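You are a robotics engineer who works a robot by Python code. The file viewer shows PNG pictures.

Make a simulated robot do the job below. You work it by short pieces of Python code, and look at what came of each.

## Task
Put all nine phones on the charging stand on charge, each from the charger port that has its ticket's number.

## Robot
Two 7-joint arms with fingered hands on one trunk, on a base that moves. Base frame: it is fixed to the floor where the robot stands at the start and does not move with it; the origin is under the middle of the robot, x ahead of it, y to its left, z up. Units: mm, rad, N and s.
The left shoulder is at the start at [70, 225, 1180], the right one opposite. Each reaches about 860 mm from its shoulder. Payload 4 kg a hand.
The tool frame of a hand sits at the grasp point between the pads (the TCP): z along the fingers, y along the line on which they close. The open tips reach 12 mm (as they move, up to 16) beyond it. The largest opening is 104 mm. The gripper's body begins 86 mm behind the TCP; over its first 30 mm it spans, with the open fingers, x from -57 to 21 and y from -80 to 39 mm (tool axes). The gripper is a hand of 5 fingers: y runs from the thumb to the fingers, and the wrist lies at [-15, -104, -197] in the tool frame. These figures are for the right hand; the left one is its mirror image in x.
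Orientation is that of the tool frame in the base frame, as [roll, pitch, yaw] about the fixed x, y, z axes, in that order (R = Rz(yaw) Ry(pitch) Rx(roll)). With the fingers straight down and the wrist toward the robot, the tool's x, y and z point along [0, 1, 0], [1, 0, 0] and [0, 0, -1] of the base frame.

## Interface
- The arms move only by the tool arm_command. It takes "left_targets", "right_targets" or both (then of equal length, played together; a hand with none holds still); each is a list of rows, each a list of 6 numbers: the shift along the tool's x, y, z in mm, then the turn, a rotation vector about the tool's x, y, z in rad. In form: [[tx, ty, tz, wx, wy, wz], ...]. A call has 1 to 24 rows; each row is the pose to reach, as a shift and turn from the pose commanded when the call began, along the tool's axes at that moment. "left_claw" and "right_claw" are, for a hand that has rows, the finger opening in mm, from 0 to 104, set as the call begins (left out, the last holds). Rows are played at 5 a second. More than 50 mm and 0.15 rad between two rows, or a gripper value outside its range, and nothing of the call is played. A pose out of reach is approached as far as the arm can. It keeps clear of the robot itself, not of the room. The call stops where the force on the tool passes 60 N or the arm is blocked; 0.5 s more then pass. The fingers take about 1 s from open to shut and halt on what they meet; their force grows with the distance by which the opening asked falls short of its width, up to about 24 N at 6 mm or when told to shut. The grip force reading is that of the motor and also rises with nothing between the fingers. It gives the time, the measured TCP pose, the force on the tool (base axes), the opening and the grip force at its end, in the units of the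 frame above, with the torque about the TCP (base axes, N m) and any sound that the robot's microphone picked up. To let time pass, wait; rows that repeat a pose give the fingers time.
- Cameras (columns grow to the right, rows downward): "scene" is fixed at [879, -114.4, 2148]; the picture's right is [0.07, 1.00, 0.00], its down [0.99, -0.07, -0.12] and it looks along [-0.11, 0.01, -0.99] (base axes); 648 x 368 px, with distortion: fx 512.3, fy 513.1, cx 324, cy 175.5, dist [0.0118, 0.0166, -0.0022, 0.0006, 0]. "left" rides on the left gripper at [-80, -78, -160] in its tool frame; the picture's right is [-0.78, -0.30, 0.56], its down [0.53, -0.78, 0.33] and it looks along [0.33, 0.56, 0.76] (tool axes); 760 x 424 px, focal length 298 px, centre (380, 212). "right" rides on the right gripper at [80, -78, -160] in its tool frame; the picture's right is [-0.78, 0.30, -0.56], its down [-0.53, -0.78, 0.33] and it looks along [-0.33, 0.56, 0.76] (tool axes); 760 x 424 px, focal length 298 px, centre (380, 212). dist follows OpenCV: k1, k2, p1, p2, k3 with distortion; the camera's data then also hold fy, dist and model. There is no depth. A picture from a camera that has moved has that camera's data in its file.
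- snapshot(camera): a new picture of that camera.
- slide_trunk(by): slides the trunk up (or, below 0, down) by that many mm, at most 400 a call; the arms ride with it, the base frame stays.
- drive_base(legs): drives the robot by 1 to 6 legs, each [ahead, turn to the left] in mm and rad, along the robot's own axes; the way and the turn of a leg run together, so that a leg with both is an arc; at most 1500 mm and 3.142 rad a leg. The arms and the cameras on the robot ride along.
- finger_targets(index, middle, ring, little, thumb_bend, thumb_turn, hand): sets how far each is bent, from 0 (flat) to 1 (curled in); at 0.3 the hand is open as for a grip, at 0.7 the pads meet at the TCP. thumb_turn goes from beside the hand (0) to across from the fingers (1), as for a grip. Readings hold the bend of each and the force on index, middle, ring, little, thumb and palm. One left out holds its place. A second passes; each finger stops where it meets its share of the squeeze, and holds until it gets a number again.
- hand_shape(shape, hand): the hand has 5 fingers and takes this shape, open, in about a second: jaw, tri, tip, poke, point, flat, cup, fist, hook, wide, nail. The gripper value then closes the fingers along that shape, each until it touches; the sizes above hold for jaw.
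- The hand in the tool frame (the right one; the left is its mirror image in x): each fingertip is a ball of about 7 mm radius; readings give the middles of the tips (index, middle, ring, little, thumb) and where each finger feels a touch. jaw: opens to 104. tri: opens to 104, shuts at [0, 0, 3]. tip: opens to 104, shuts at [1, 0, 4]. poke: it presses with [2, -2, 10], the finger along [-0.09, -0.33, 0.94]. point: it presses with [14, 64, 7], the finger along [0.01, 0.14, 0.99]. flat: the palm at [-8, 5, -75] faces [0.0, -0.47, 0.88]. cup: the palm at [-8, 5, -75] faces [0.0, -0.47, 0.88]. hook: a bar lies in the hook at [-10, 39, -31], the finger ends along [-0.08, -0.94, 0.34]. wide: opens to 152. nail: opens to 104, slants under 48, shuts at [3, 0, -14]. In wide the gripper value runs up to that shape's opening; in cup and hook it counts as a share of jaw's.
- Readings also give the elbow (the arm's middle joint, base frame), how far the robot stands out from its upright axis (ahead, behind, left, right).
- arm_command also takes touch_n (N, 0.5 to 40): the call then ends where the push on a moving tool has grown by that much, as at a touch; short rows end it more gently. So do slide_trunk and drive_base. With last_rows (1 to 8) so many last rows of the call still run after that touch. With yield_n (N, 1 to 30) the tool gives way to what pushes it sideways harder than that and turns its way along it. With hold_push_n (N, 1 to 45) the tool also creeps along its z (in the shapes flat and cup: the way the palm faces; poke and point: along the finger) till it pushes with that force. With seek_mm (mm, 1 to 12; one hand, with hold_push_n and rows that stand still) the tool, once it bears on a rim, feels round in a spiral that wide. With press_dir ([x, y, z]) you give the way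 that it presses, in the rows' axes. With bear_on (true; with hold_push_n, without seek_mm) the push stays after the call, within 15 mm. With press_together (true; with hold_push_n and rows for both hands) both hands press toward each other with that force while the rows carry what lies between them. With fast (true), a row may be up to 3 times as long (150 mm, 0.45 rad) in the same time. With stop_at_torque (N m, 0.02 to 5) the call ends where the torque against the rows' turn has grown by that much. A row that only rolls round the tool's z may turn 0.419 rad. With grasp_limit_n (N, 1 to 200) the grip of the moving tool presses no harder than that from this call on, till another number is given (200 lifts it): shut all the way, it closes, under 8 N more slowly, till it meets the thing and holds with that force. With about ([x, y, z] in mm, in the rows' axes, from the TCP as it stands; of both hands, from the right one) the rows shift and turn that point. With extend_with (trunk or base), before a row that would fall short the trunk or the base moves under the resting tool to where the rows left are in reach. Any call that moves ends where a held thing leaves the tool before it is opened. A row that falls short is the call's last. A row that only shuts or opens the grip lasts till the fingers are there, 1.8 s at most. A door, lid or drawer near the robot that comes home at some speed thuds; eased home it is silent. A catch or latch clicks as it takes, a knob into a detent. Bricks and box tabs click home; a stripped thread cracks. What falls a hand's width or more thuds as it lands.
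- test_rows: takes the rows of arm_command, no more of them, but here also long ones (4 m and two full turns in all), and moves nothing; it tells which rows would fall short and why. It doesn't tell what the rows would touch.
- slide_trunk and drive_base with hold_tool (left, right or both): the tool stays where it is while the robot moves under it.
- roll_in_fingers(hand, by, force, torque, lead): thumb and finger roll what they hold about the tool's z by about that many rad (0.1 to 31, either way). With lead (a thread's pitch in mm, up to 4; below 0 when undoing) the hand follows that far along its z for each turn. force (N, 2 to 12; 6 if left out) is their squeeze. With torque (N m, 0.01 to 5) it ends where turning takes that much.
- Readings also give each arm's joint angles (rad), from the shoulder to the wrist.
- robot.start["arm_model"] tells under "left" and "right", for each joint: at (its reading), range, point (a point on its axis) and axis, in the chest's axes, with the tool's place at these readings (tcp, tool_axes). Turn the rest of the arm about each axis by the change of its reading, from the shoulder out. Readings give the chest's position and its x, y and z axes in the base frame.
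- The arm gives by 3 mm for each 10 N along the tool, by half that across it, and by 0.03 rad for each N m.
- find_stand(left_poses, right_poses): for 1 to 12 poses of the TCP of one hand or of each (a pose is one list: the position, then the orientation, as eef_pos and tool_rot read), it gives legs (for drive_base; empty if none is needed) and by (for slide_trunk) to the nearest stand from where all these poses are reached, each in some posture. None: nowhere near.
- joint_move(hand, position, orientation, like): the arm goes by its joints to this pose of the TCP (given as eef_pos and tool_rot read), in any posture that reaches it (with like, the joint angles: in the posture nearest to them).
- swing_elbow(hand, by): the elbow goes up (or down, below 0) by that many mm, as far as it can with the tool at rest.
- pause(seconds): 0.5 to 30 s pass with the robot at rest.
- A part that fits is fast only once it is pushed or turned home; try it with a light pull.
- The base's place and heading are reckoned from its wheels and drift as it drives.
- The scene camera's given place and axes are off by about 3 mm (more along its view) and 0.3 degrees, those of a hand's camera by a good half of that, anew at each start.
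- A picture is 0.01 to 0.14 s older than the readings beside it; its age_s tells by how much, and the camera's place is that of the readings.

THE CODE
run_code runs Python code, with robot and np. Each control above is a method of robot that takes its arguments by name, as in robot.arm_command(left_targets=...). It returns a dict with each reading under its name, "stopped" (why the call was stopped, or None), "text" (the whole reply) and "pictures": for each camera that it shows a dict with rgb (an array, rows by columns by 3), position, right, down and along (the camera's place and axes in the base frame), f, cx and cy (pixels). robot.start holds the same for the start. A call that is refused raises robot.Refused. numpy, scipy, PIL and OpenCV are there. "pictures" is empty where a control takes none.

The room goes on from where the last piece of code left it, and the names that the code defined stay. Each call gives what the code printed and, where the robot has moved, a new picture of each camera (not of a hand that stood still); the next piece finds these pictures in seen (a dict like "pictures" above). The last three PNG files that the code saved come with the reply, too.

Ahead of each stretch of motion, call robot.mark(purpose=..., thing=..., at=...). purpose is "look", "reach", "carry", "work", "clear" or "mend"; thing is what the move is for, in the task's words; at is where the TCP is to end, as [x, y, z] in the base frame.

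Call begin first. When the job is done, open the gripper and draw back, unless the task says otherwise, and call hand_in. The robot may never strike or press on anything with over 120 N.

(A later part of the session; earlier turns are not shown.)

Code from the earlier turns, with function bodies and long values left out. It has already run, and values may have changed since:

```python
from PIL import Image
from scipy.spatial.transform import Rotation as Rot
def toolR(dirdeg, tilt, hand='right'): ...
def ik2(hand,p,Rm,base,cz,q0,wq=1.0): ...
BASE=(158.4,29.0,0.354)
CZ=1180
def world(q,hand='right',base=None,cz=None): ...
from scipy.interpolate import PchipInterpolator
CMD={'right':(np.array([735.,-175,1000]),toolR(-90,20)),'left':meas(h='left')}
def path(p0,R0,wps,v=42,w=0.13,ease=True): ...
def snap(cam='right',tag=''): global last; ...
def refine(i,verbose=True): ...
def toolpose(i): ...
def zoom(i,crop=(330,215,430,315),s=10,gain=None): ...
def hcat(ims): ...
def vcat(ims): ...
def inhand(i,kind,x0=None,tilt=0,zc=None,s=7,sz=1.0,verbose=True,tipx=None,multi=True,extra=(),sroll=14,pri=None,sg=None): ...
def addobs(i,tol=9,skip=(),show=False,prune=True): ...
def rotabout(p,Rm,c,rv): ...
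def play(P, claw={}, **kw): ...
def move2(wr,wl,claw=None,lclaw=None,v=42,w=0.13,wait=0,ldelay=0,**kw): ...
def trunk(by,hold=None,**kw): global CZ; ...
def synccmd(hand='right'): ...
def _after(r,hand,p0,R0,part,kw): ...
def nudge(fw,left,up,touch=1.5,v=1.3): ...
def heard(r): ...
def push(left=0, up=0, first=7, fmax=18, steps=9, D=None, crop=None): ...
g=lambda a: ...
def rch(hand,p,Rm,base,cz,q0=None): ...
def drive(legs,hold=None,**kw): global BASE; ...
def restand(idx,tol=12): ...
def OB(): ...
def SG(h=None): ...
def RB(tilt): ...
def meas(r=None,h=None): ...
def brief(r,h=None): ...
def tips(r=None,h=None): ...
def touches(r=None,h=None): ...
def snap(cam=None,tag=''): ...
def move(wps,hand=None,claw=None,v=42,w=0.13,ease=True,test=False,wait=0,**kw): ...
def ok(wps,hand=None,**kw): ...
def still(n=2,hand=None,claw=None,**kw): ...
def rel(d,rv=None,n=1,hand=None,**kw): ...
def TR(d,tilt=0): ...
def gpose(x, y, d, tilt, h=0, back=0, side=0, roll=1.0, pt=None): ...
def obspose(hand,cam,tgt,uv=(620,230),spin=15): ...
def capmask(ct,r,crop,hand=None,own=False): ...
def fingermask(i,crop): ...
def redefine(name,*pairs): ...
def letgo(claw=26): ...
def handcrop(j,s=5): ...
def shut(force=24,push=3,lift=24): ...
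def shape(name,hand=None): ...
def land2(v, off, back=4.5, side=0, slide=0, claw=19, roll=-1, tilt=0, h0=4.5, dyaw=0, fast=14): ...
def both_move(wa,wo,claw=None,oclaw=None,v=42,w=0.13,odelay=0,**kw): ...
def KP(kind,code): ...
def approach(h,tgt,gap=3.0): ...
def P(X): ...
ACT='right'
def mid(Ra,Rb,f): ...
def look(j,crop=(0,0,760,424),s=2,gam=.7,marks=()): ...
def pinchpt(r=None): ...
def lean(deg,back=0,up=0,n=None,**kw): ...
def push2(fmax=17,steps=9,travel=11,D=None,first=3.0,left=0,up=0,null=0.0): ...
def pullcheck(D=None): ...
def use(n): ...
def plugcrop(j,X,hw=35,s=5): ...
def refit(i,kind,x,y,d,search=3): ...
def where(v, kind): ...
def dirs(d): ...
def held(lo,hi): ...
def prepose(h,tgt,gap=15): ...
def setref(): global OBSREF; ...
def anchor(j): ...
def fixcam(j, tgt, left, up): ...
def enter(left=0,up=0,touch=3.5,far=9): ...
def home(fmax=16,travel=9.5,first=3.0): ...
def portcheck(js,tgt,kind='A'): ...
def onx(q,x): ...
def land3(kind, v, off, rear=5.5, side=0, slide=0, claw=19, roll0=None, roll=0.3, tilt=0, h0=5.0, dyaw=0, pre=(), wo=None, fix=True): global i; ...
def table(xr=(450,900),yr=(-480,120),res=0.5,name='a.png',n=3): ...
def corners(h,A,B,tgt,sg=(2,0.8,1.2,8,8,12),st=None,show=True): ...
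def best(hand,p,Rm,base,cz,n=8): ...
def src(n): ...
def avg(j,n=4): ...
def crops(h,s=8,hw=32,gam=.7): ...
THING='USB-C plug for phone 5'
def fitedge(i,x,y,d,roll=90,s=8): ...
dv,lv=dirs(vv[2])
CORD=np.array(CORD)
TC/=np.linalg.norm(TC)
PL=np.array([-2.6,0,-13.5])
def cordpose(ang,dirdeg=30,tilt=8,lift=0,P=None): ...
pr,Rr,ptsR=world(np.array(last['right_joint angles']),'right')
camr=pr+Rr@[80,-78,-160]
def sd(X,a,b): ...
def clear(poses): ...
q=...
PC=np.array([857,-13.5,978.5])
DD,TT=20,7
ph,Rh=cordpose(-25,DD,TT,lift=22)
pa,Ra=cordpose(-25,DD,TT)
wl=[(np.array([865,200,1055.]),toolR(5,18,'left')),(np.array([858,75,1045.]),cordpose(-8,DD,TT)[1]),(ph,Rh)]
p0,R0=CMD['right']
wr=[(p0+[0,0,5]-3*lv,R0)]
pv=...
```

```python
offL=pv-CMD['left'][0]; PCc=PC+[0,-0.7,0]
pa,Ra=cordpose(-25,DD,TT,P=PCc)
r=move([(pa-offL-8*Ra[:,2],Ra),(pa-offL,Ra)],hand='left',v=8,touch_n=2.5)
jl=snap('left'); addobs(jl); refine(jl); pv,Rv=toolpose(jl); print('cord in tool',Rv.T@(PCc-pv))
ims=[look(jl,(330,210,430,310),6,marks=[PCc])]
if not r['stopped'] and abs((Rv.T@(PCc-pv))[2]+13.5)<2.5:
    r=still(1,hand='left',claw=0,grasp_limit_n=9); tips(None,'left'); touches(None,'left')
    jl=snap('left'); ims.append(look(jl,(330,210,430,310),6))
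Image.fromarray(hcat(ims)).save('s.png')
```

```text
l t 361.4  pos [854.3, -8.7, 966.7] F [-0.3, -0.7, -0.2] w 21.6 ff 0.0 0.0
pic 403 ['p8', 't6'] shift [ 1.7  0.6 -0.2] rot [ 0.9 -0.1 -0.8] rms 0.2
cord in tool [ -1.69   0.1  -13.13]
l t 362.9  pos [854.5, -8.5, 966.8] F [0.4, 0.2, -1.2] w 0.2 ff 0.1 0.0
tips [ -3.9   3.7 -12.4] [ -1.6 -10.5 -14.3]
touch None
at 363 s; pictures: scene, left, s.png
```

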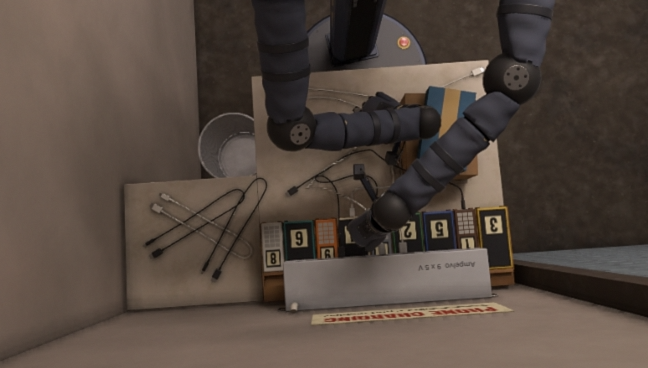

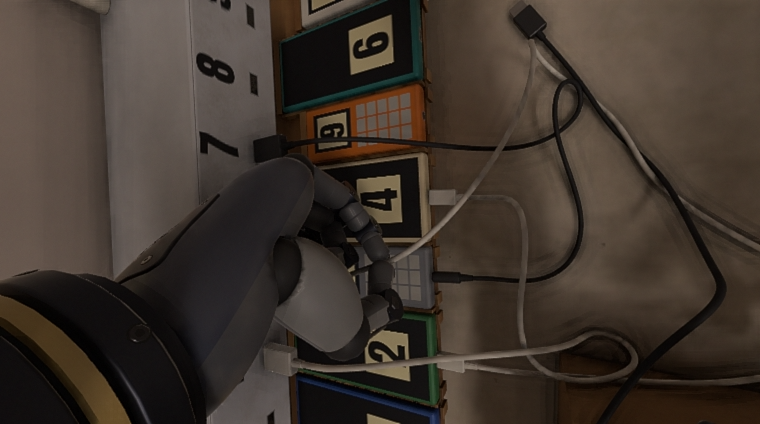

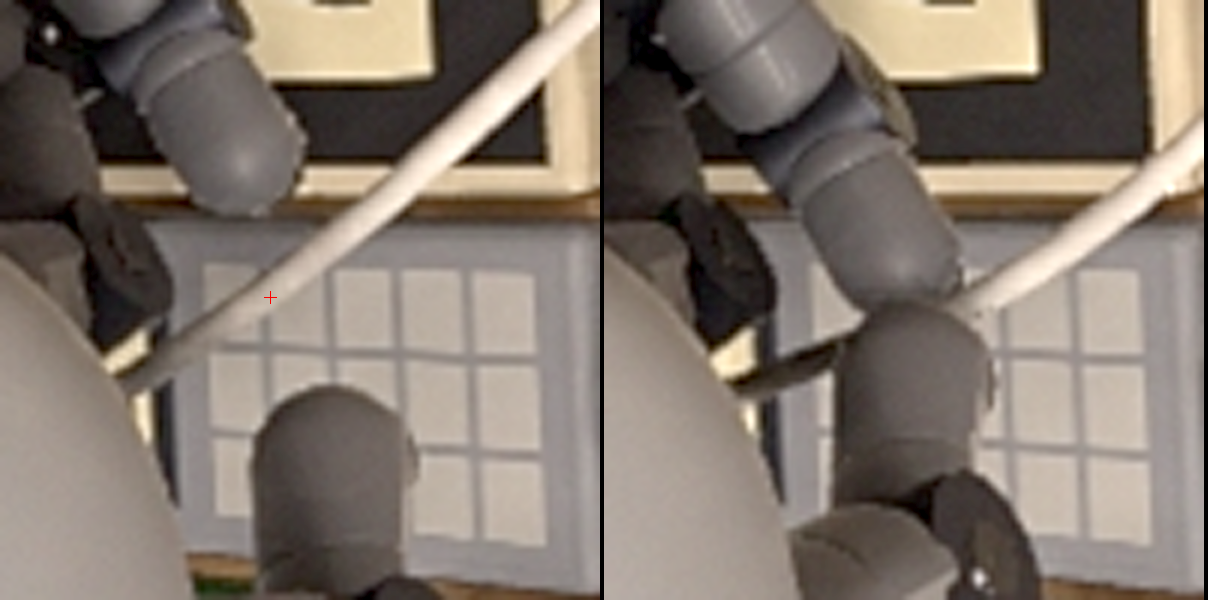

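```python
p0,R0=CMD['left']
r=move([(p0+R0@[0,2.5,0.5],R0),(p0+R0@[0,3.5,4.0],R0)],hand='left',claw=12,v=2.2,ease=False); tips(None,'left')
jl=snap('left'); addobs(jl); refine(jl); pv,Rv=toolpose(jl); print('cord in tool',Rv.T@(PCc-pv))
ims=[look(jl,(330,210,430,310),6,marks=[PCc,pv+Rv@[-2.7,-3,-13.3]])]
r=still(1,hand='left',claw=0,grasp_limit_n=9); tips(None,'left'); touches(None,'left')
jl=snap('left'); ims.append(look(jl,(330,210,430,310),6))
Image.fromarray(hcat(ims)).save('s.png')
```

```text
l t 364.6  pos [856.0, -9.4, 961.7] F [0.6, -0.2, 0.3] w 12.8 ff 0.0 0.0
tips [ -3.5  13.6 -13.1] [ -3.5 -14.3 -14.9]
pic 405 ['p8', 't6'] shift [1.4 0.6 0.1] rot [ 0.9  0.1 -0.6] rms 0.14
cord in tool [ -2.55  -3.25 -17.41]
l t 365.7  pos [856.0, -9.5, 961.7] F [0.2, -0.1, -0.1] w 0.0 ff 0.0 0.0
tips [ -3.5   5.4 -12.1] [ -2.6  -9.3 -15.1]
touch None
at 366 s; pictures: scene, left, s.png
```

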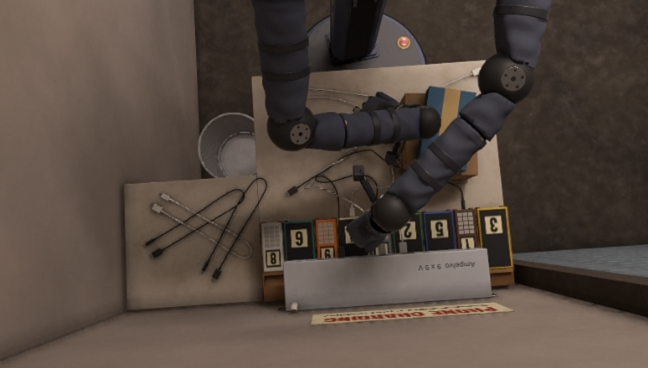

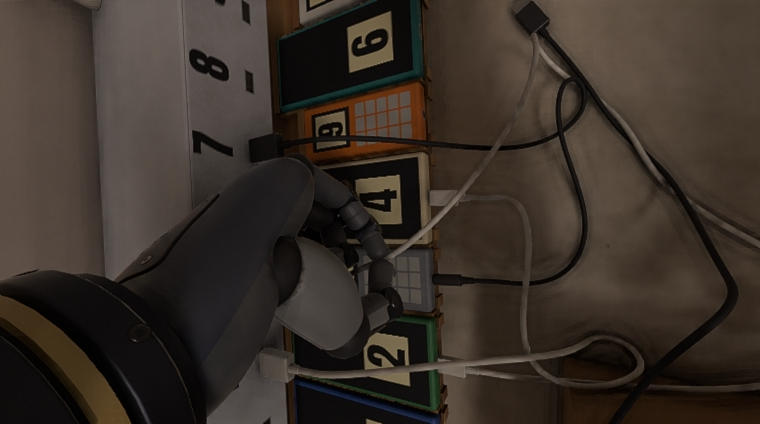

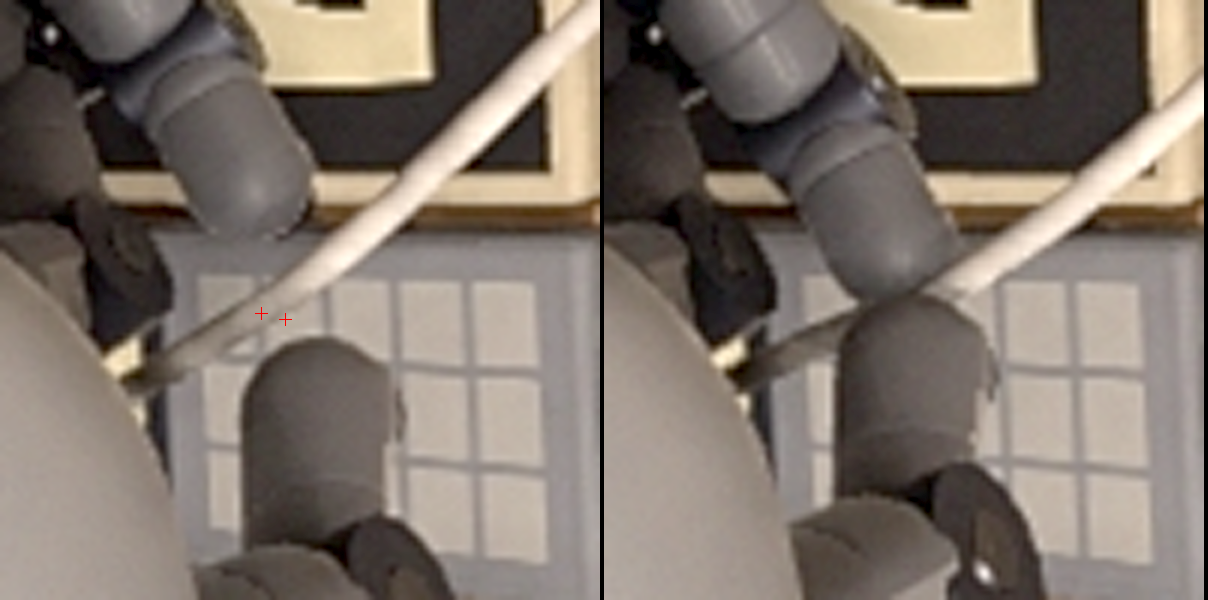

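```python
i0=snap(); avg(i0,4); p0,R0=CMD['left']; c0=p0+R0@[-3,-2,-13.5]
P_=[rotabout(p0,R0,c0,np.radians(a_)*TC) for a_ in (4,10,17,24,31,38,44,48)]
print(clear(P_))
if ok([P_[3],P_[-1]],'left'):
    r=play({'left':P_}); tips(None,'left'); touches(None,'left')
    i=snap(); addobs(i); refine(i,False); avg(i,4); jl=snap('left')
    Image.fromarray(hcat([look(j,(335,220,425,310),6) for j in (i0,i)]+[look(jl,(330,210,420,300),5)])).save('s.png')
```

```text
diff 4.37
[ 73. 165.  72.  85.]
l t 367.7  pos [861.6, -20.3, 963.9] F [-0.3, 0.3, 0.4] w 0.0 ff 0.1 0.0
tips [ -3.7   2.9 -14.5] [ -3.2  -8.9 -15.2]
touch None
diff 2.84
at 368 s; pictures: scene, left, s.png
```

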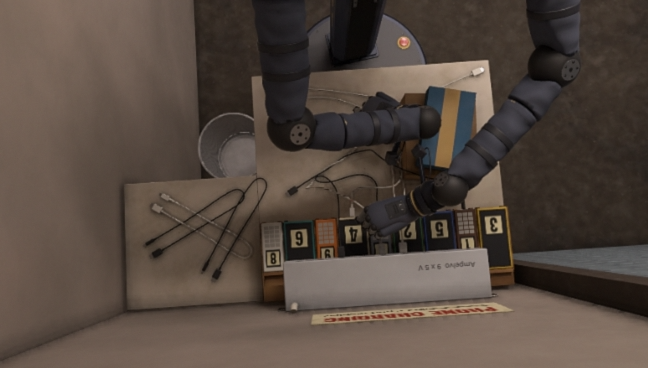

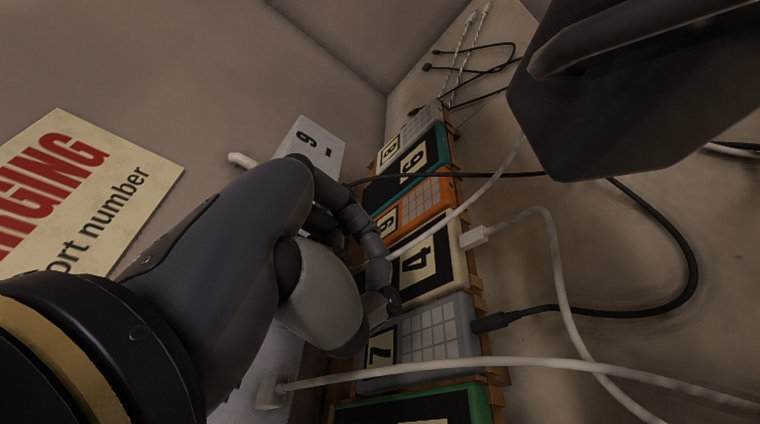

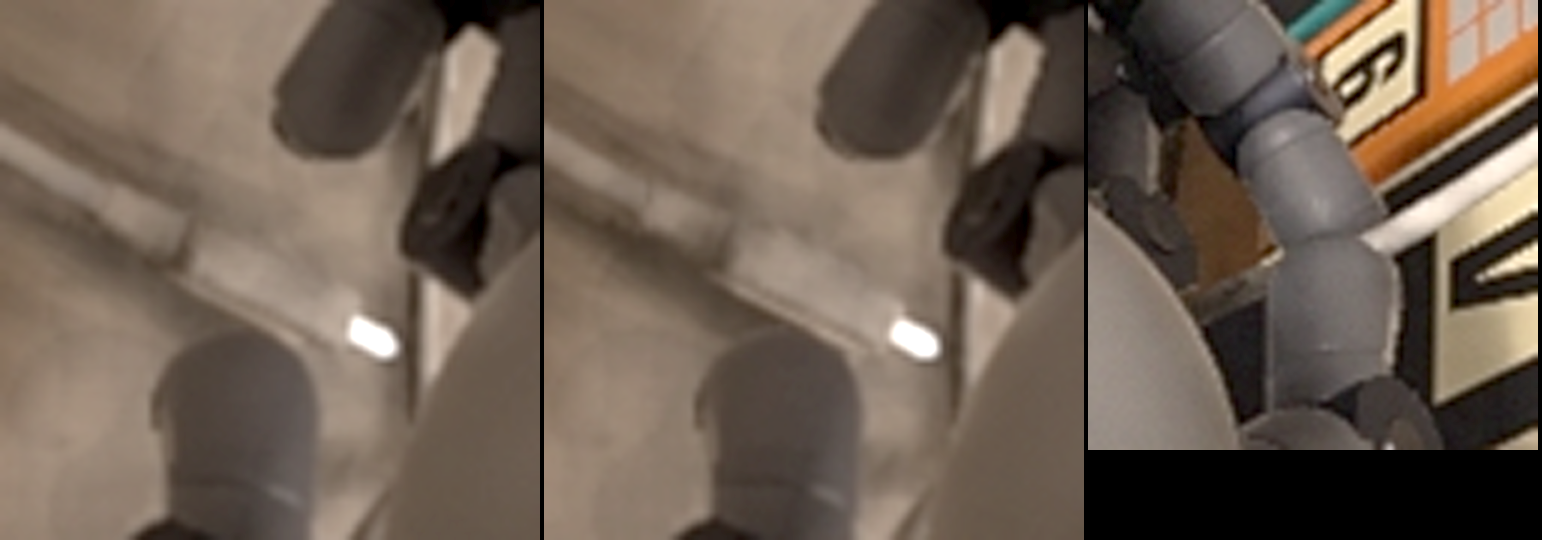

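```python
from scipy.optimize import least_squares as LSQ
def rod(Ltot,ring=None,init=None,n=34,Lg=75.,end=(735,-133,852.),eaz=130,b2=True):
    ds=Ltot/n; A0=np.array([903,4,994.]); E=np.array(end); te=np.array([np.cos(np.radians(eaz)),np.sin(np.radians(eaz)),0])
    if init is None:
        K_=np.array([A0,[884,2,992],[867,-6,986],[845,-23,968],[823,-46,948],[794,-83,924],[778,-109,912],[762,-145,890],[760,-162,868],[752,-152,853],E])
    else: K_=init
    s=np.r_[0,np.cumsum(np.linalg.norm(np.diff(K_,axis=0),axis=1))]; X0=PchipInterpolator(s,K_)(np.linspace(0,s[-1],n+1))
    def full(x): return np.vstack([A0+[ds,0,0],A0,x.reshape(-1,3),E,E+ds*te])
    def f(x):
        X=full(x); T_=np.diff(X,axis=0); l=np.linalg.norm(T_,axis=1); t=T_/l[:,None]; Y=X[2:-2]
        out=[(np.diff(t,axis=0)/np.sqrt(ds)).ravel(),np.sqrt(2*ds/Lg**3*(Y[:,2]-700)),(l[1:-1]-ds)*.3,np.clip(852-Y[:,2],0,None)*.1]
        if b2:
            k=np.argmin(abs(Y[:22,1]+85)); a,b=(Y[k],Y[k+1]) if Y[k,1]>-85 else (Y[k-1],Y[k]); q=a+(b-a)*(-85-a[1])/(b[1]-a[1]); out.append([.02*max(0,(923.5+(q[0]-794)*.95)-q[2])*(q[0]<830)])
        if ring is not None: out.append([.1*min(sd(np.array(ring,float),X[k],X[k+1]) for k in range(1,20))])
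        return np.concatenate(out)
    r=LSQ(f,X0[1:-1].ravel(),max_nfev=150); X=full(r.x); t=np.diff(X,axis=0); t/=np.linalg.norm(t,axis=1)[:,None]
    az=np.unwrap(np.arctan2(t[:,1],t[:,0])); H=np.degrees(np.sum((t[1:,2]+t[:-1,2])/2*np.diff(az)))
    return X[1:-1],H,np.degrees(az[-1]-az[0])
import time; t0=time.time()
X0_,H,da=rod(305); print('now',round(H),round(da),X0_[::4].round().tolist(),time.time()-t0)
```

```text
now 46 -50 [[903.0, 4.0, 994.0], [870.0, -7.0, 987.0], [845.0, -30.0, 974.0], [828.0, -58.0, 960.0], [817.0, -88.0, 944.0], [810.0, -115.0, 922.0], [800.0, -139.0, 897.0], [779.0, -151.0, 871.0], [749.0, -144.0, 855.0]] 0.28669285774230957
at 368 s; pictures: none, as the robot has not moved
```

```python
X=X0_
for L_ in (305,290,275,262,252):
    X,H,da=rod(L_,init=X); print('len',L_,'H',round(H),round(da))
for L_ in (305,330):
  for goal in ((855,30,1010),(850,20,1030),(855,30,970),(850,-10,1030),(860,-50,1000),(820,0,1000),(860,-20,945),(800,-10,960),(870,-60,960)):
    X=rod(L_,init=X0_)[0]; Hs=[]
    for f_ in (.33,.66,1):
        X,H,da=rod(L_,ring=PC+(np.array(goal)-PC)*f_,init=X); Hs.append(round(H))
    print(L_,goal,Hs,round(da))
```

```text
len 305 H 46 -50
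len 290 H 43 -50
len 275 H 37 -50
len 262 H 30 -50
len 252 H 24 -50
305 (855, 30, 1010) [36, 27, 18] -50
305 (850, 20, 1030) [39, 39, 33] -50
305 (855, 30, 970) [37, 25, 5] -50
305 (850, -10, 1030) [47, 58, 54] -50
305 (860, -50, 1000) [52, 60, 66] -50
305 (820, 0, 1000) [40, 33, 32] -50
305 (860, -20, 945) [44, 44, 39] -50
305 (800, -10, 960) [38, 33, 26] -50
305 (870, -60, 960) [35, 30, 32] -50
330 (855, 30, 1010) [40, 32, 21] -50
330 (850, 20, 1030) [42, 44, 38] -50
330 (855, 30, 970) [39, 33, 22] -50
330 (850, -10, 1030) [48, 63, 72] -50
330 (860, -50, 1000) [51, 52, 70] -50
330 (820, 0, 1000) [42, 37, 31] -50
330 (860, -20, 945) [48, 51, 46] -50
330 (800, -10, 960) [40, 36, 31] -50
330 (870, -60, 960) [35, 29, 28] -50
at 368 s; pictures: none, as the robot has not moved
```

```python
jl=snap('left'); addobs(jl); refine(jl); avg(jl,4); pv,Rv=toolpose(jl); print('cord in tool',Rv.T@(PCc-pv),pv-CMD['left'][0])
Image.fromarray(look(jl,(330,130,540,320),5,marks=list(CORD)+[PCc])).save('s.png')
```

```text
pic 416 ['s9'] shift [0.9 0.4 0.3] rot [ 0.8  0.5 -0.1] rms 0.08
diff 3.22
cord in tool [ -1.06  -0.04 -15.46] [ 3.41  5.77 -1.51]
at 368 s; pictures: s.png
```

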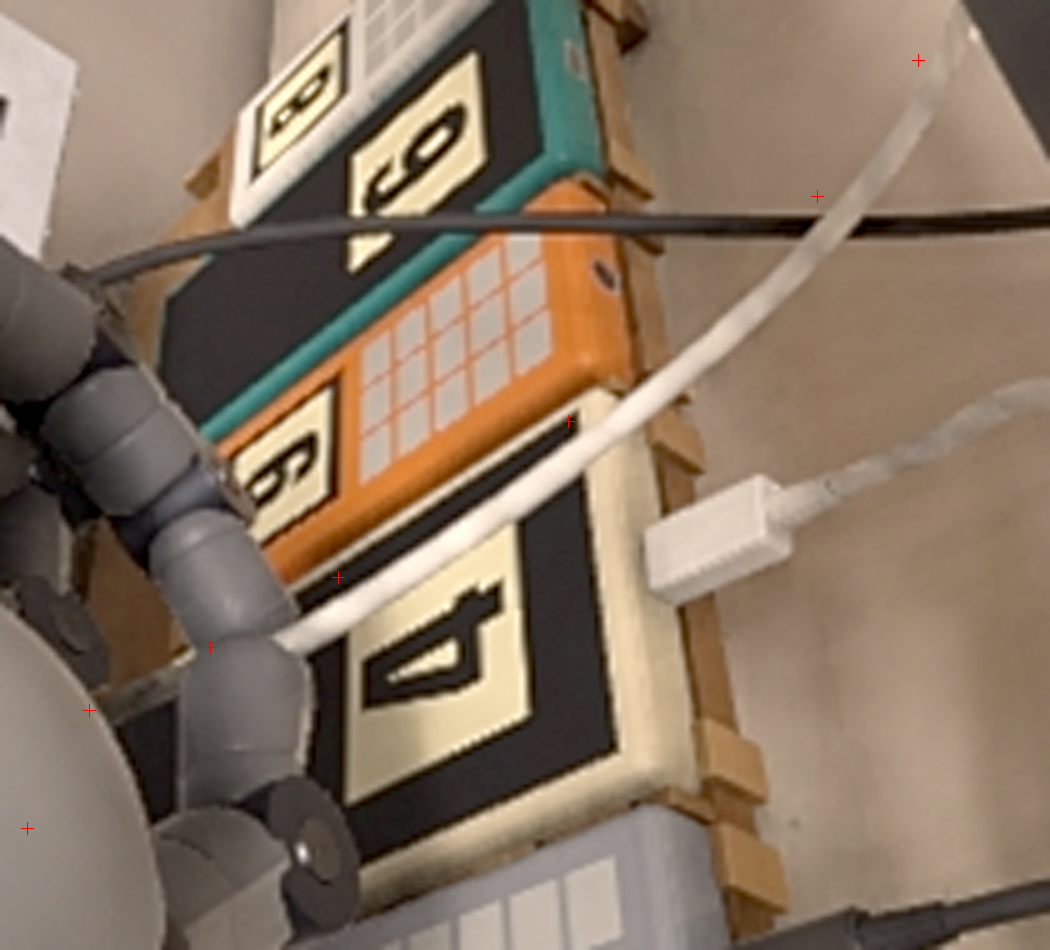

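```python
print(last['left_grip_force'],last['left_finger forces'])
Xb=rod(320,init=X0_)[0]
for goal in ((855,15,950),(855,30,950),(855,45,950),(870,30,950),(835,30,940),(835,45,950),(815,30,930),(800,20,915),(875,45,965),(855,60,960)):
    X=Xb; Hs=[]
    for f_ in (.25,.5,.75,1):
        X,H,da=rod(320,ring=PC+(np.array(goal)-PC)*f_,init=X); Hs.append(round(H))
    print(goal,Hs,round(da),'lowest y',X[:,1].min().round(),'len err',round(np.linalg.norm(np.diff(X,axis=0),axis=1).sum()-320,1))
```

```text
9.3 [0.1, 0.1, 0.0, 0.1, 0.0, 0.0]
(855, 15, 950) [43, 40, 37, 32] -50 lowest y -144.0 len err 0.1
(855, 30, 950) [42, 35, 27, 11] -50 lowest y -138.0 len err 0.3
(855, 45, 950) [39, 31, 15, 1] -50 lowest y -133.0 len err 2.3
(870, 30, 950) [42, 37, 27, 4] -50 lowest y -138.0 len err 0.3
(835, 30, 940) [39, 35, 26, 14] -50 lowest y -136.0 len err 0.7
(835, 45, 950) [37, 29, 14, -3] -50 lowest y -133.0 len err 2.9
(815, 30, 930) [38, 33, 24, 10] -50 lowest y -134.0 len err 1.3
(800, 20, 915) [38, 34, 27, 12] -50 lowest y -134.0 len err 1.3
(875, 45, 965) [41, 30, 12, -22] -50 lowest y -134.0 len err 1.5
(855, 60, 960) [36, 24, -7, -12] -50 lowest y -133.0 len err 8.8
at 368 s; pictures: none, as the robot has not moved
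```

```python
offL=pv-CMD['left'][0]; RL=toolR(12,8,'left'); PN=np.array([-3.4,-3,-10.])
def ringpose(X,Rm=RL): return np.array(X,float)-offL-Rm@PN,Rm
wl=[ringpose((850,4,966),mid(CMD['left'][1],RL,.65)),ringpose((842,26,951))]
print(clear(path(*CMD['left'],wl,v=8)),clear([ringpose((838,48,948))]))
if ok(wl,'left'):
    r=move(wl,hand='left',v=9,w=.08,touch_n=3); i0=i
    i=snap(); addobs(i); refine(i,False); avg(i,4); jl=snap('left')
    Image.fromarray(hcat([look(j,(335,220,425,310),6) for j in (i0,i)]+[look(jl,(330,210,420,300),5)])).save('s.png')
```

```text
[ 73. 167.  75.  87.] [ 75. 177.  97.  83.]
l t 369.3 stopped in row 4 touch pos [857.8, -2.9, 959.7] F [2.7, 0.8, 0.8] w 0.0 ff 0.0 0.0
diff 5.83
at 370 s; pictures: scene, left, s.png
```

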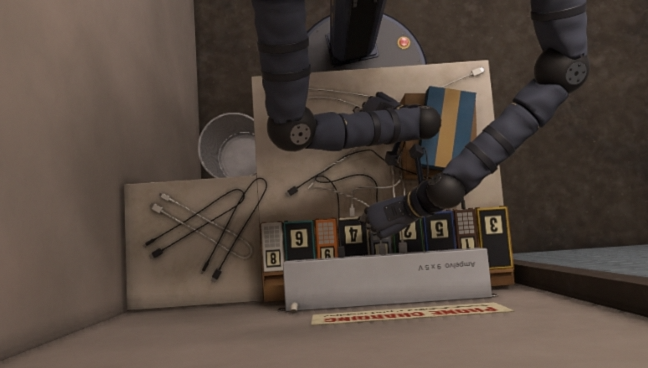

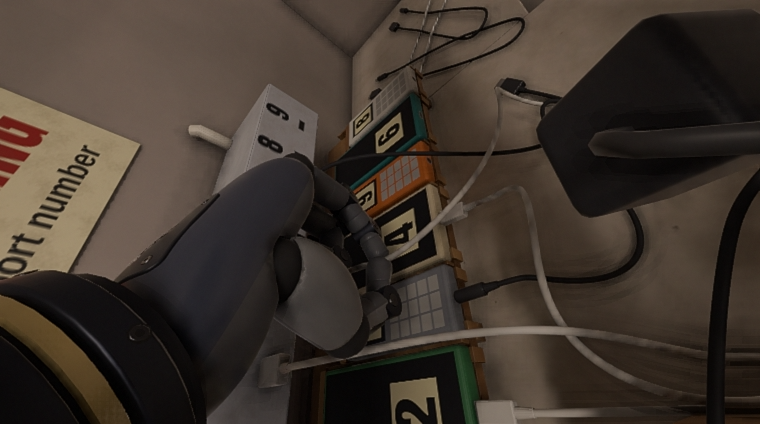

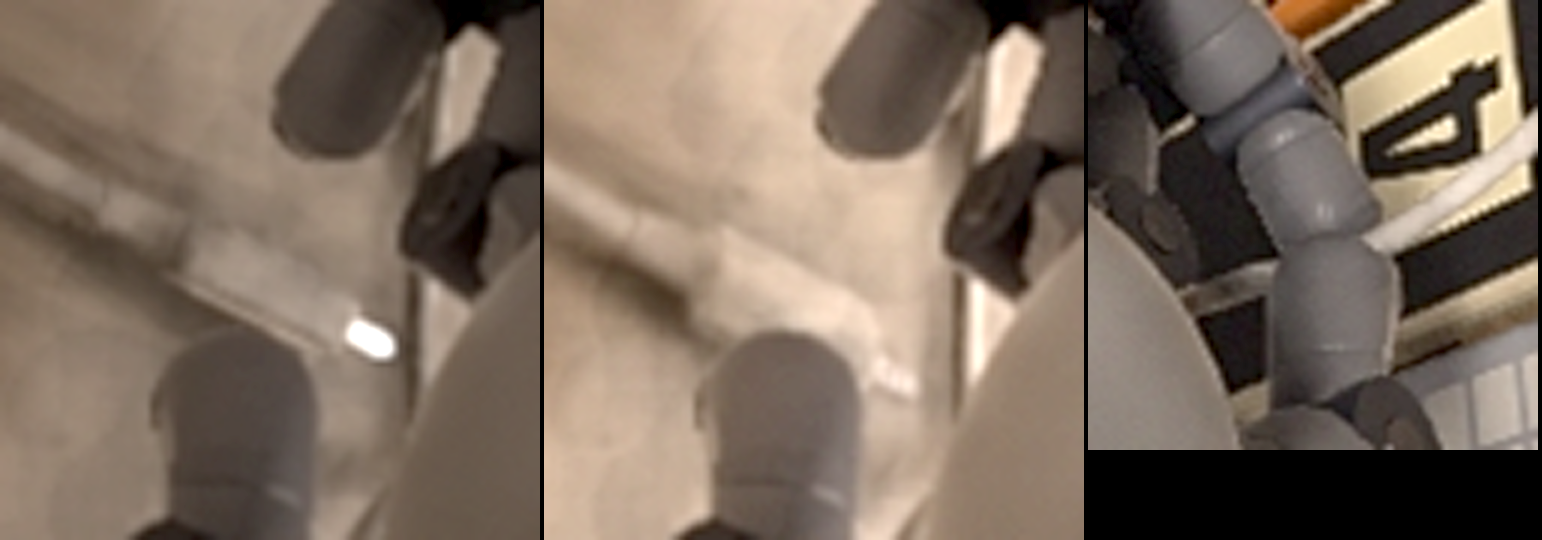

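```python
avg(i,8); ims=[]
for ro in (140,160,180):
    u,im=fitedge(i,606,26.5,143,ro,s=7); where(u[:3],'C'); ims.append(im)
g_=zoom(i,(350,240,415,295),12).astype(float); im=(255*np.clip((g_-np.percentile(g_,25))/(np.percentile(g_,99)-np.percentile(g_,25)),0,1)).astype(np.uint8)
Image.fromarray(vcat([hcat(ims),im])).save('s.png'); print(last['right_force'],last['left_force'],last['left_wrist_torque'],last['left_fingertips'])
```

```text
diff 0.84
edge fit [608.31  26.75 146.4  134.73] 238
pads from rear, side, height [ 6.6  3.8 22.3]
edge fit [608.33  27.01 147.4  142.39] 232
pads from rear, side, height [ 6.6  4.1 22.3]
edge fit [608.18  27.15 147.48 146.73] 277
pads from rear, side, height [ 6.4  4.1 22.3]
[0.1, -0.4, 0.2] [2.7, 0.8, 0.8] [-0.02, 0.04, 0.0] [[-3.7, 2.9, -14.5], [8.2, -2.7, -58.2], [25.5, -3.2, -66.3], [37.5, -6.0, -70.5], [-3.2, -8.9, -15.2]]
at 372 s; pictures: s.png
```

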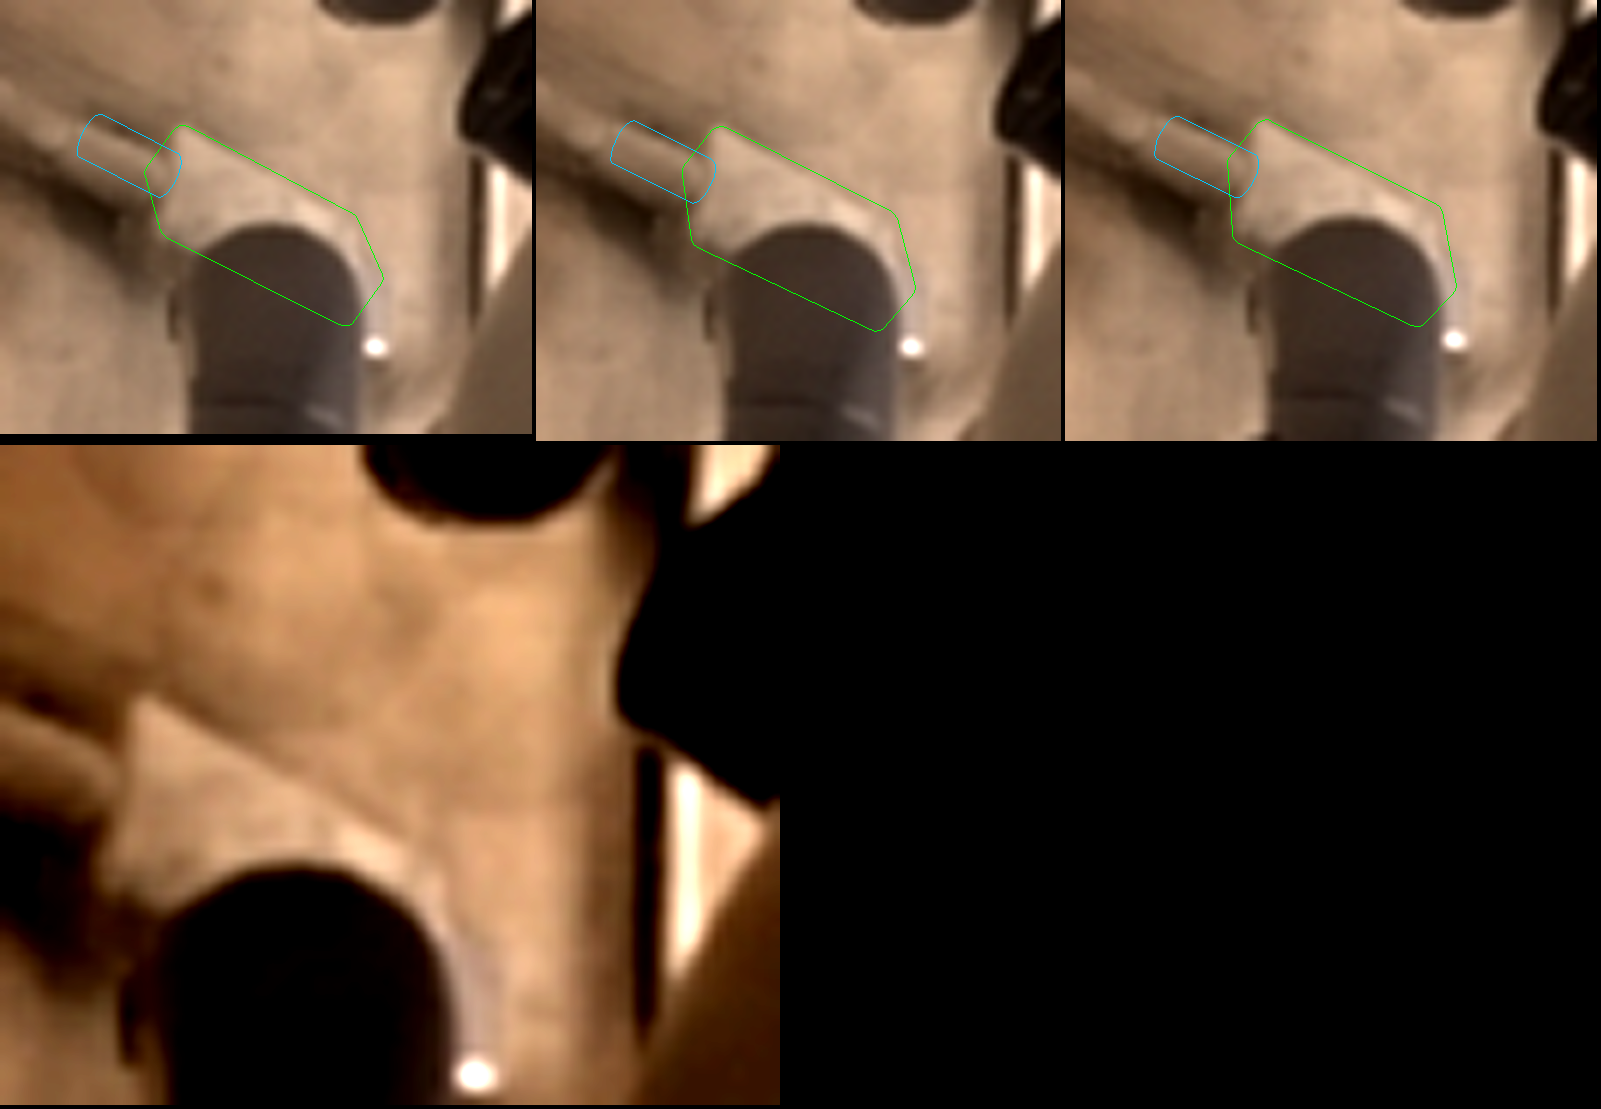

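```python
time.sleep(1.5)
i=snap(); addobs(i); refine(i,False); avg(i,6); ims=[]
for ro in (150,175):
    u,im=fitedge(i,608.8,27.5,147,ro,s=7); where(u[:3],'C'); ims.append(im)
v,off,im=refit(i,'C',609,28,147,search=1.5); where(v,'C'); ims.append(im)
g_=zoom(i,(345,240,415,295),12).astype(float); im=(255*np.clip((g_-np.percentile(g_,15))/(np.percentile(g_,99)-np.percentile(g_,15)),0,1)).astype(np.uint8)
Image.fromarray(vcat([hcat(ims),im])).save('s.png')
```

```text
diff 1.59
edge fit [608.36  26.9  147.76 142.02] 282
pads from rear, side, height [ 6.6  4.2 22.3]
edge fit [609.35  26.88 144.45 165.32] 294
pads from rear, side, height [ 7.2  4.5 22.3]
plug [608.46  26.71 145.16] off [ 1.47  3.31 -0.77]
pads from rear, side, height [ 6.6  3.9 22.3]
at 372 s; pictures: s.png
```

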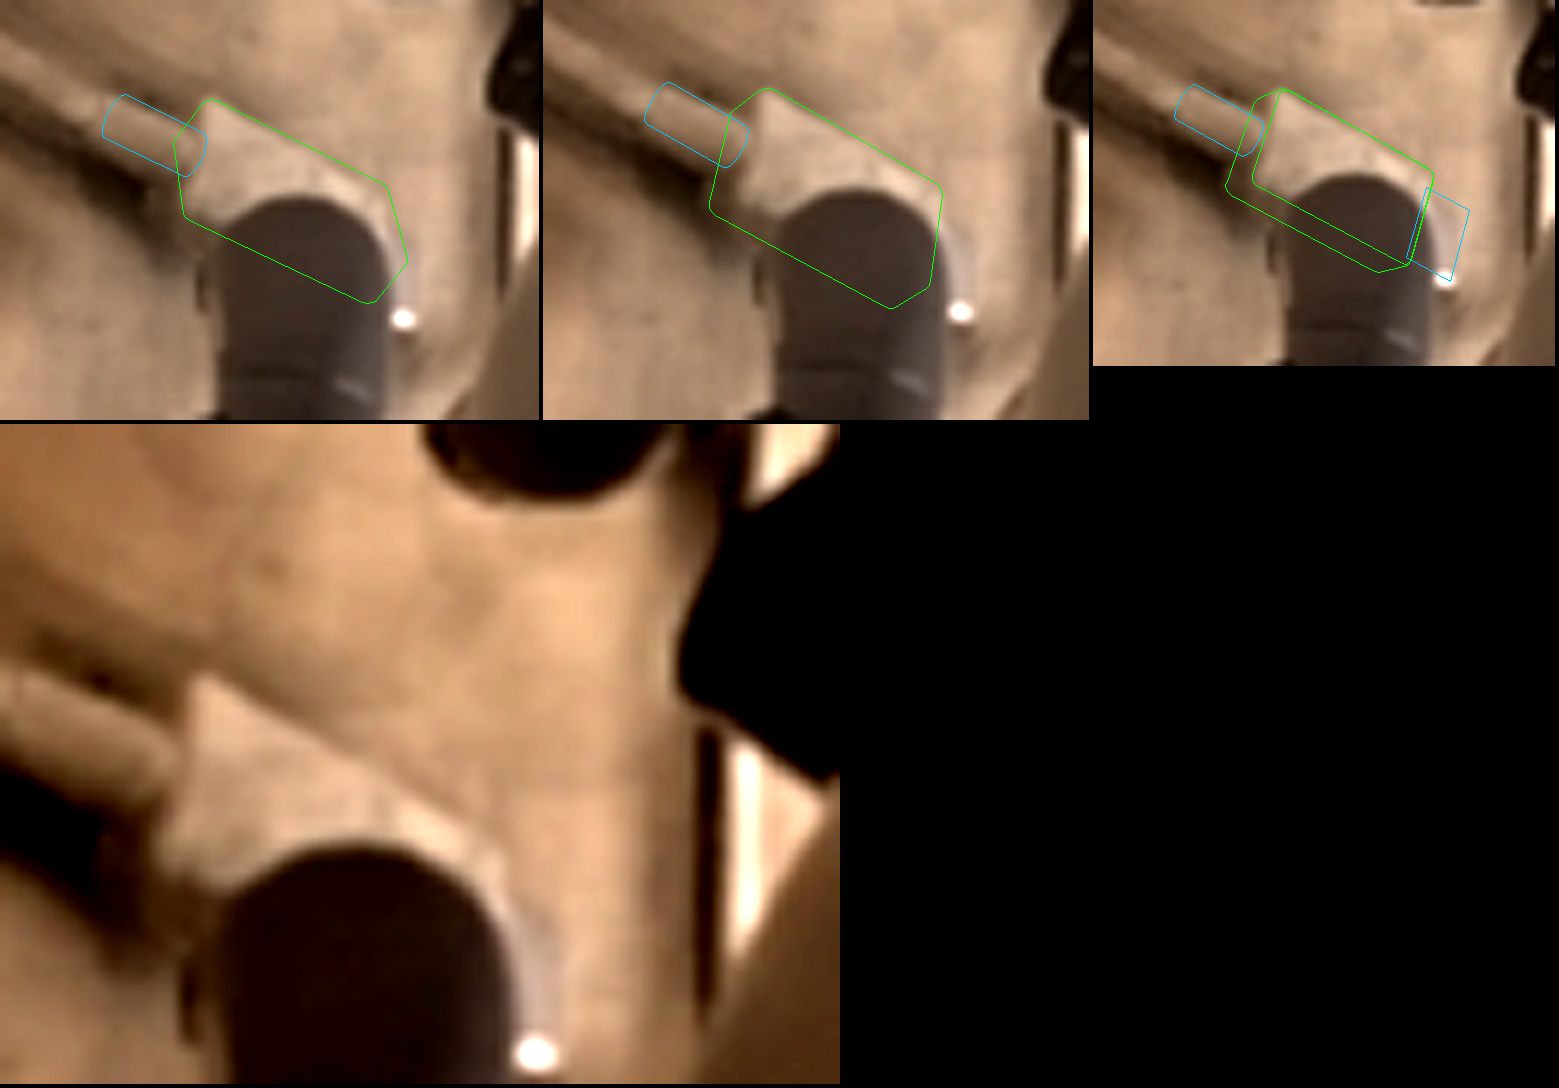

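```python
robot.mark(purpose='reach',thing=THING,at=[610,24,843])
v=np.array([608.7,26.9,145.5]); dv,lv=dirs(v[2]); e=where(v,'C'); p0,R0=CMD[ACT]
R1=Rot.from_euler('z',np.radians(2)).as_matrix()@R0; p1=p0+dv*(5.5-e[0])+lv*(0.5-e[1])
w=[(p1+[0,0,-4],R1),(p1+[0,0,-10],R1),(p1+[0,0,-19],R1)]
if ok(w):
    r=move(w,v=4,ease=False,touch_n=3.0); tips(); touches()
    i=snap(); addobs(i); refine(i,False); avg(i,4); v2,off,im=refit(i,'C',*v,search=1.5); where(v2,'C')
    Image.fromarray(hcat([look(i,(345,225,425,305),7),im])).save('s.png')
```

```text
pads from rear, side, height [ 6.7  4.2 22.3]
r t 373.6 stopped in row 6 touch pos [609.4, 21.7, 843.2] F [0.4, -1.0, 1.4] w 20.6 ff 1.1 0.0
tips [  1.2  17.8 -13.2] [  3.  -19.5 -14.9]
touch [(0, [6.1, 12.9, -6.2], [607, 8, 849])]
diff 1.18
plug [608.05  26.12 145.77] off [ 0.32  3.18 -0.56]
pads from rear, side, height [6.3 0.1 7. ]
at 374 s; pictures: scene, right, s.png
```

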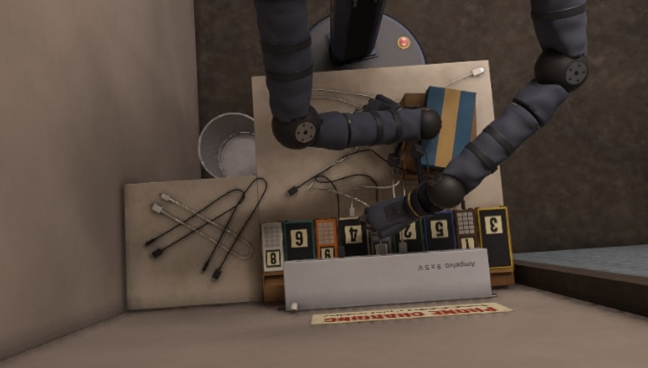

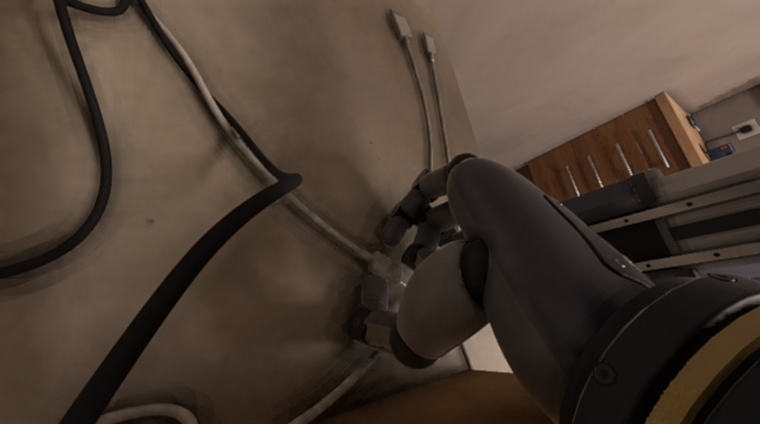

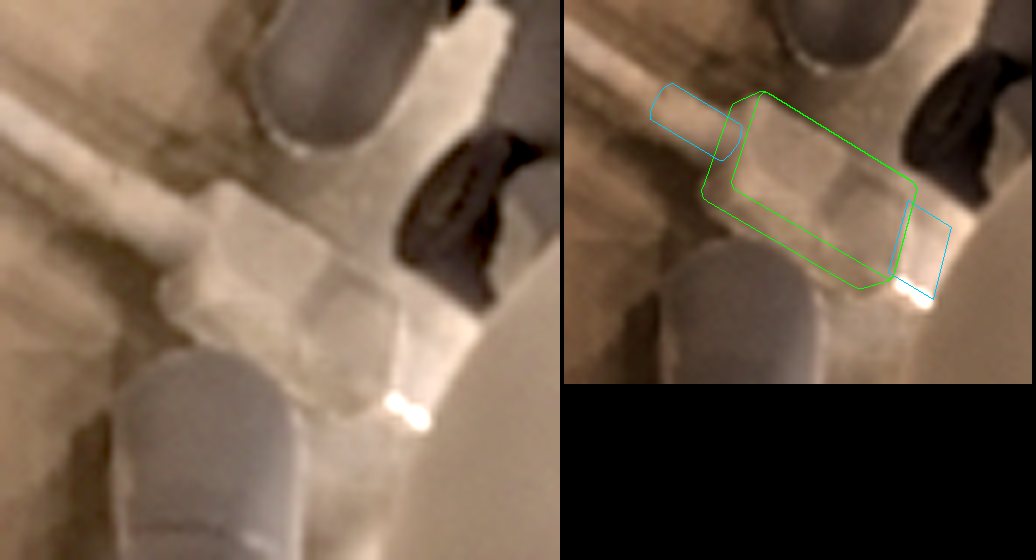

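```python
ic=shut(22,push=3,lift=12); print(last['right_width'],last['left_force'])
h=inhand(ic,'C',tilt=0,x0=[-3,-.5,-9.5,0,0,0]); Image.fromarray(h['im']).save('t.png')
```

```text
r t 374.3  pos [609.7, 21.7, 842.9] F [-0.1, -0.7, 3.1] w 21.3 ff 1.1 1.0
r t 375.2  pos [609.8, 21.3, 842.7] F [-0.5, 0.6, 1.5] w 11.2 ff 1.7 1.8
tips [  3.5  11.6 -14. ] [  2.8 -12.6 -15.2]
r t 376.1  pos [608.3, 22.3, 841.8] F [1.1, -0.1, 4.5] w 8.7 ff 22.9 18.5
tips [  3.5  10.5 -14.9] [  2.3 -11.  -17. ]
r t 376.9  pos [609.5, 21.9, 853.2] F [0.6, 0.2, -0.4] w 4.9 ff 20.2 22.6
tips [  4.   10.3 -12.7] [  3.9 -10.1 -16.7]
touch [(0, [2.0, 4.8, -7.5], [608, 17, 861]), (4, [4.0, -5.1, -11.4], [616, 24, 865])]
4.9 [0.9, -0.2, 0.0]
inhand 444 [ -3.86   0.23  -8.86   2.72  -9.25 -40.87] prior [ 3.95  0.5  -9.5 ] tip [-20.36   1.01  -6.17] cost 139
at 377 s; pictures: scene, right, s.png, t.png
```

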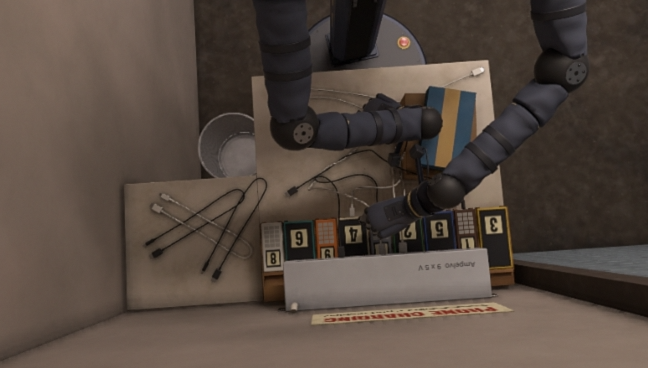

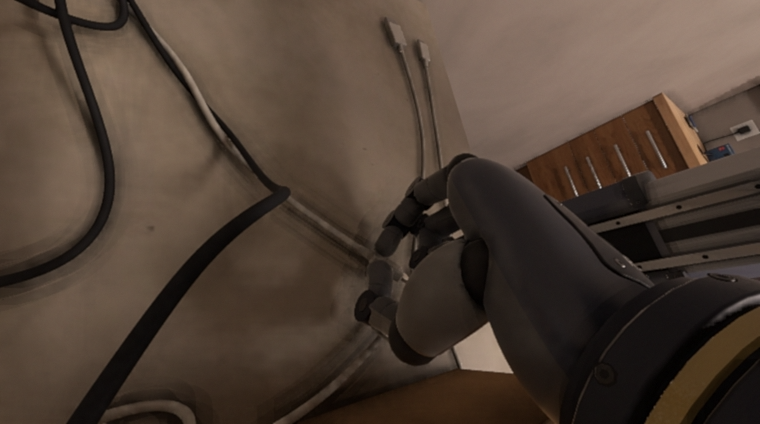

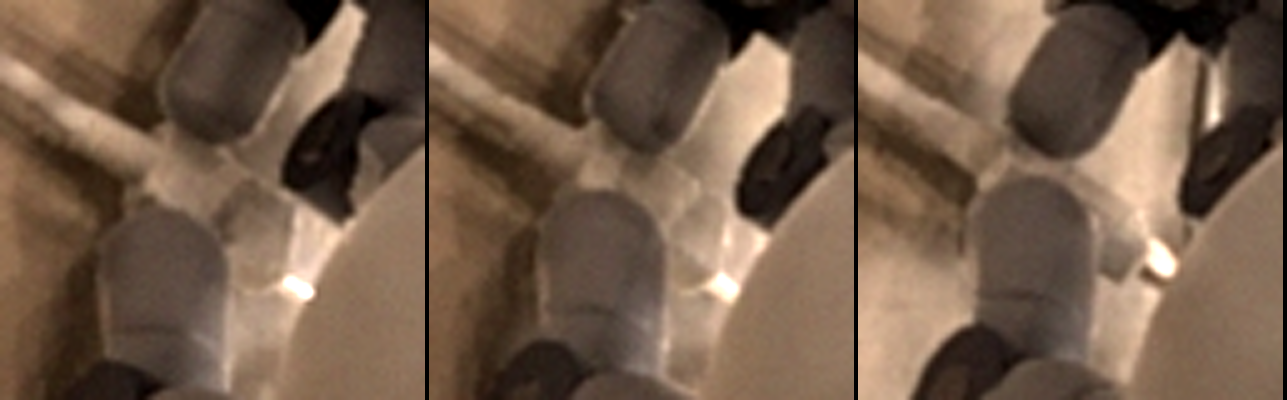

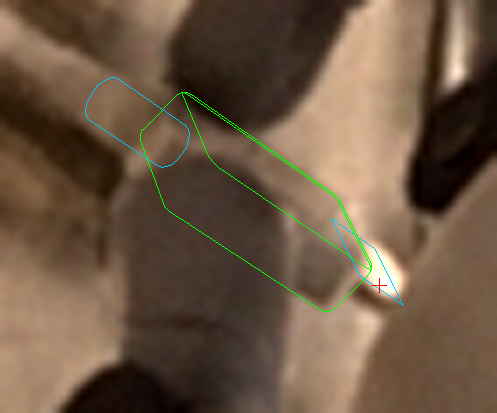

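```python
robot.mark(purpose='mend',thing='re-pinch the USB-C plug flat',at=[609,22,843])
p0,R0=CMD[ACT]
r=move([(p0+[0,0,-6],R0)],v=4,ease=False)
pl,Rl=CMD['left']
r=both_move([(p0+[0,0,-8.5],R0)],[(pl+[3.5,11,-4],Rl)],claw=19,v=3,touch_n=3)
i=snap(); addobs(i); refine(i,False); i0=i; time.sleep(2); i=snap(); addobs(i); refine(i,False); avg(i,4)
v2,off,im=refit(i,'C',*v,search=2.5); where(v2,'C')
Image.fromarray(hcat([look(j,(345,225,425,305),7) for j in (i0,i)]+[im])).save('s.png')
```

```text
r t 377.7  pos [607.9, 21.3, 847.7] F [-0.1, 0.6, 1.2] w 5.5 ff 23.2 25.5
r t 378.7 stopped in row 2 touch pos [608.0, 21.2, 847.4] F [-0.2, 0.4, -0.3] w 17.3 ff 0.0 0.0
l t 378.7 stopped in row 2 touch pos [858.3, -2.8, 959.9] F [1.2, 0.1, 1.5] w 0.0 ff 0.1 0.1
diff 5.98
plug [612.27  29.85 140.86] off [ 0.27  1.56 -0.15]
pads from rear, side, height [ 6.8  7.2 11.5]
at 379 s; pictures: scene, right, s.png
```

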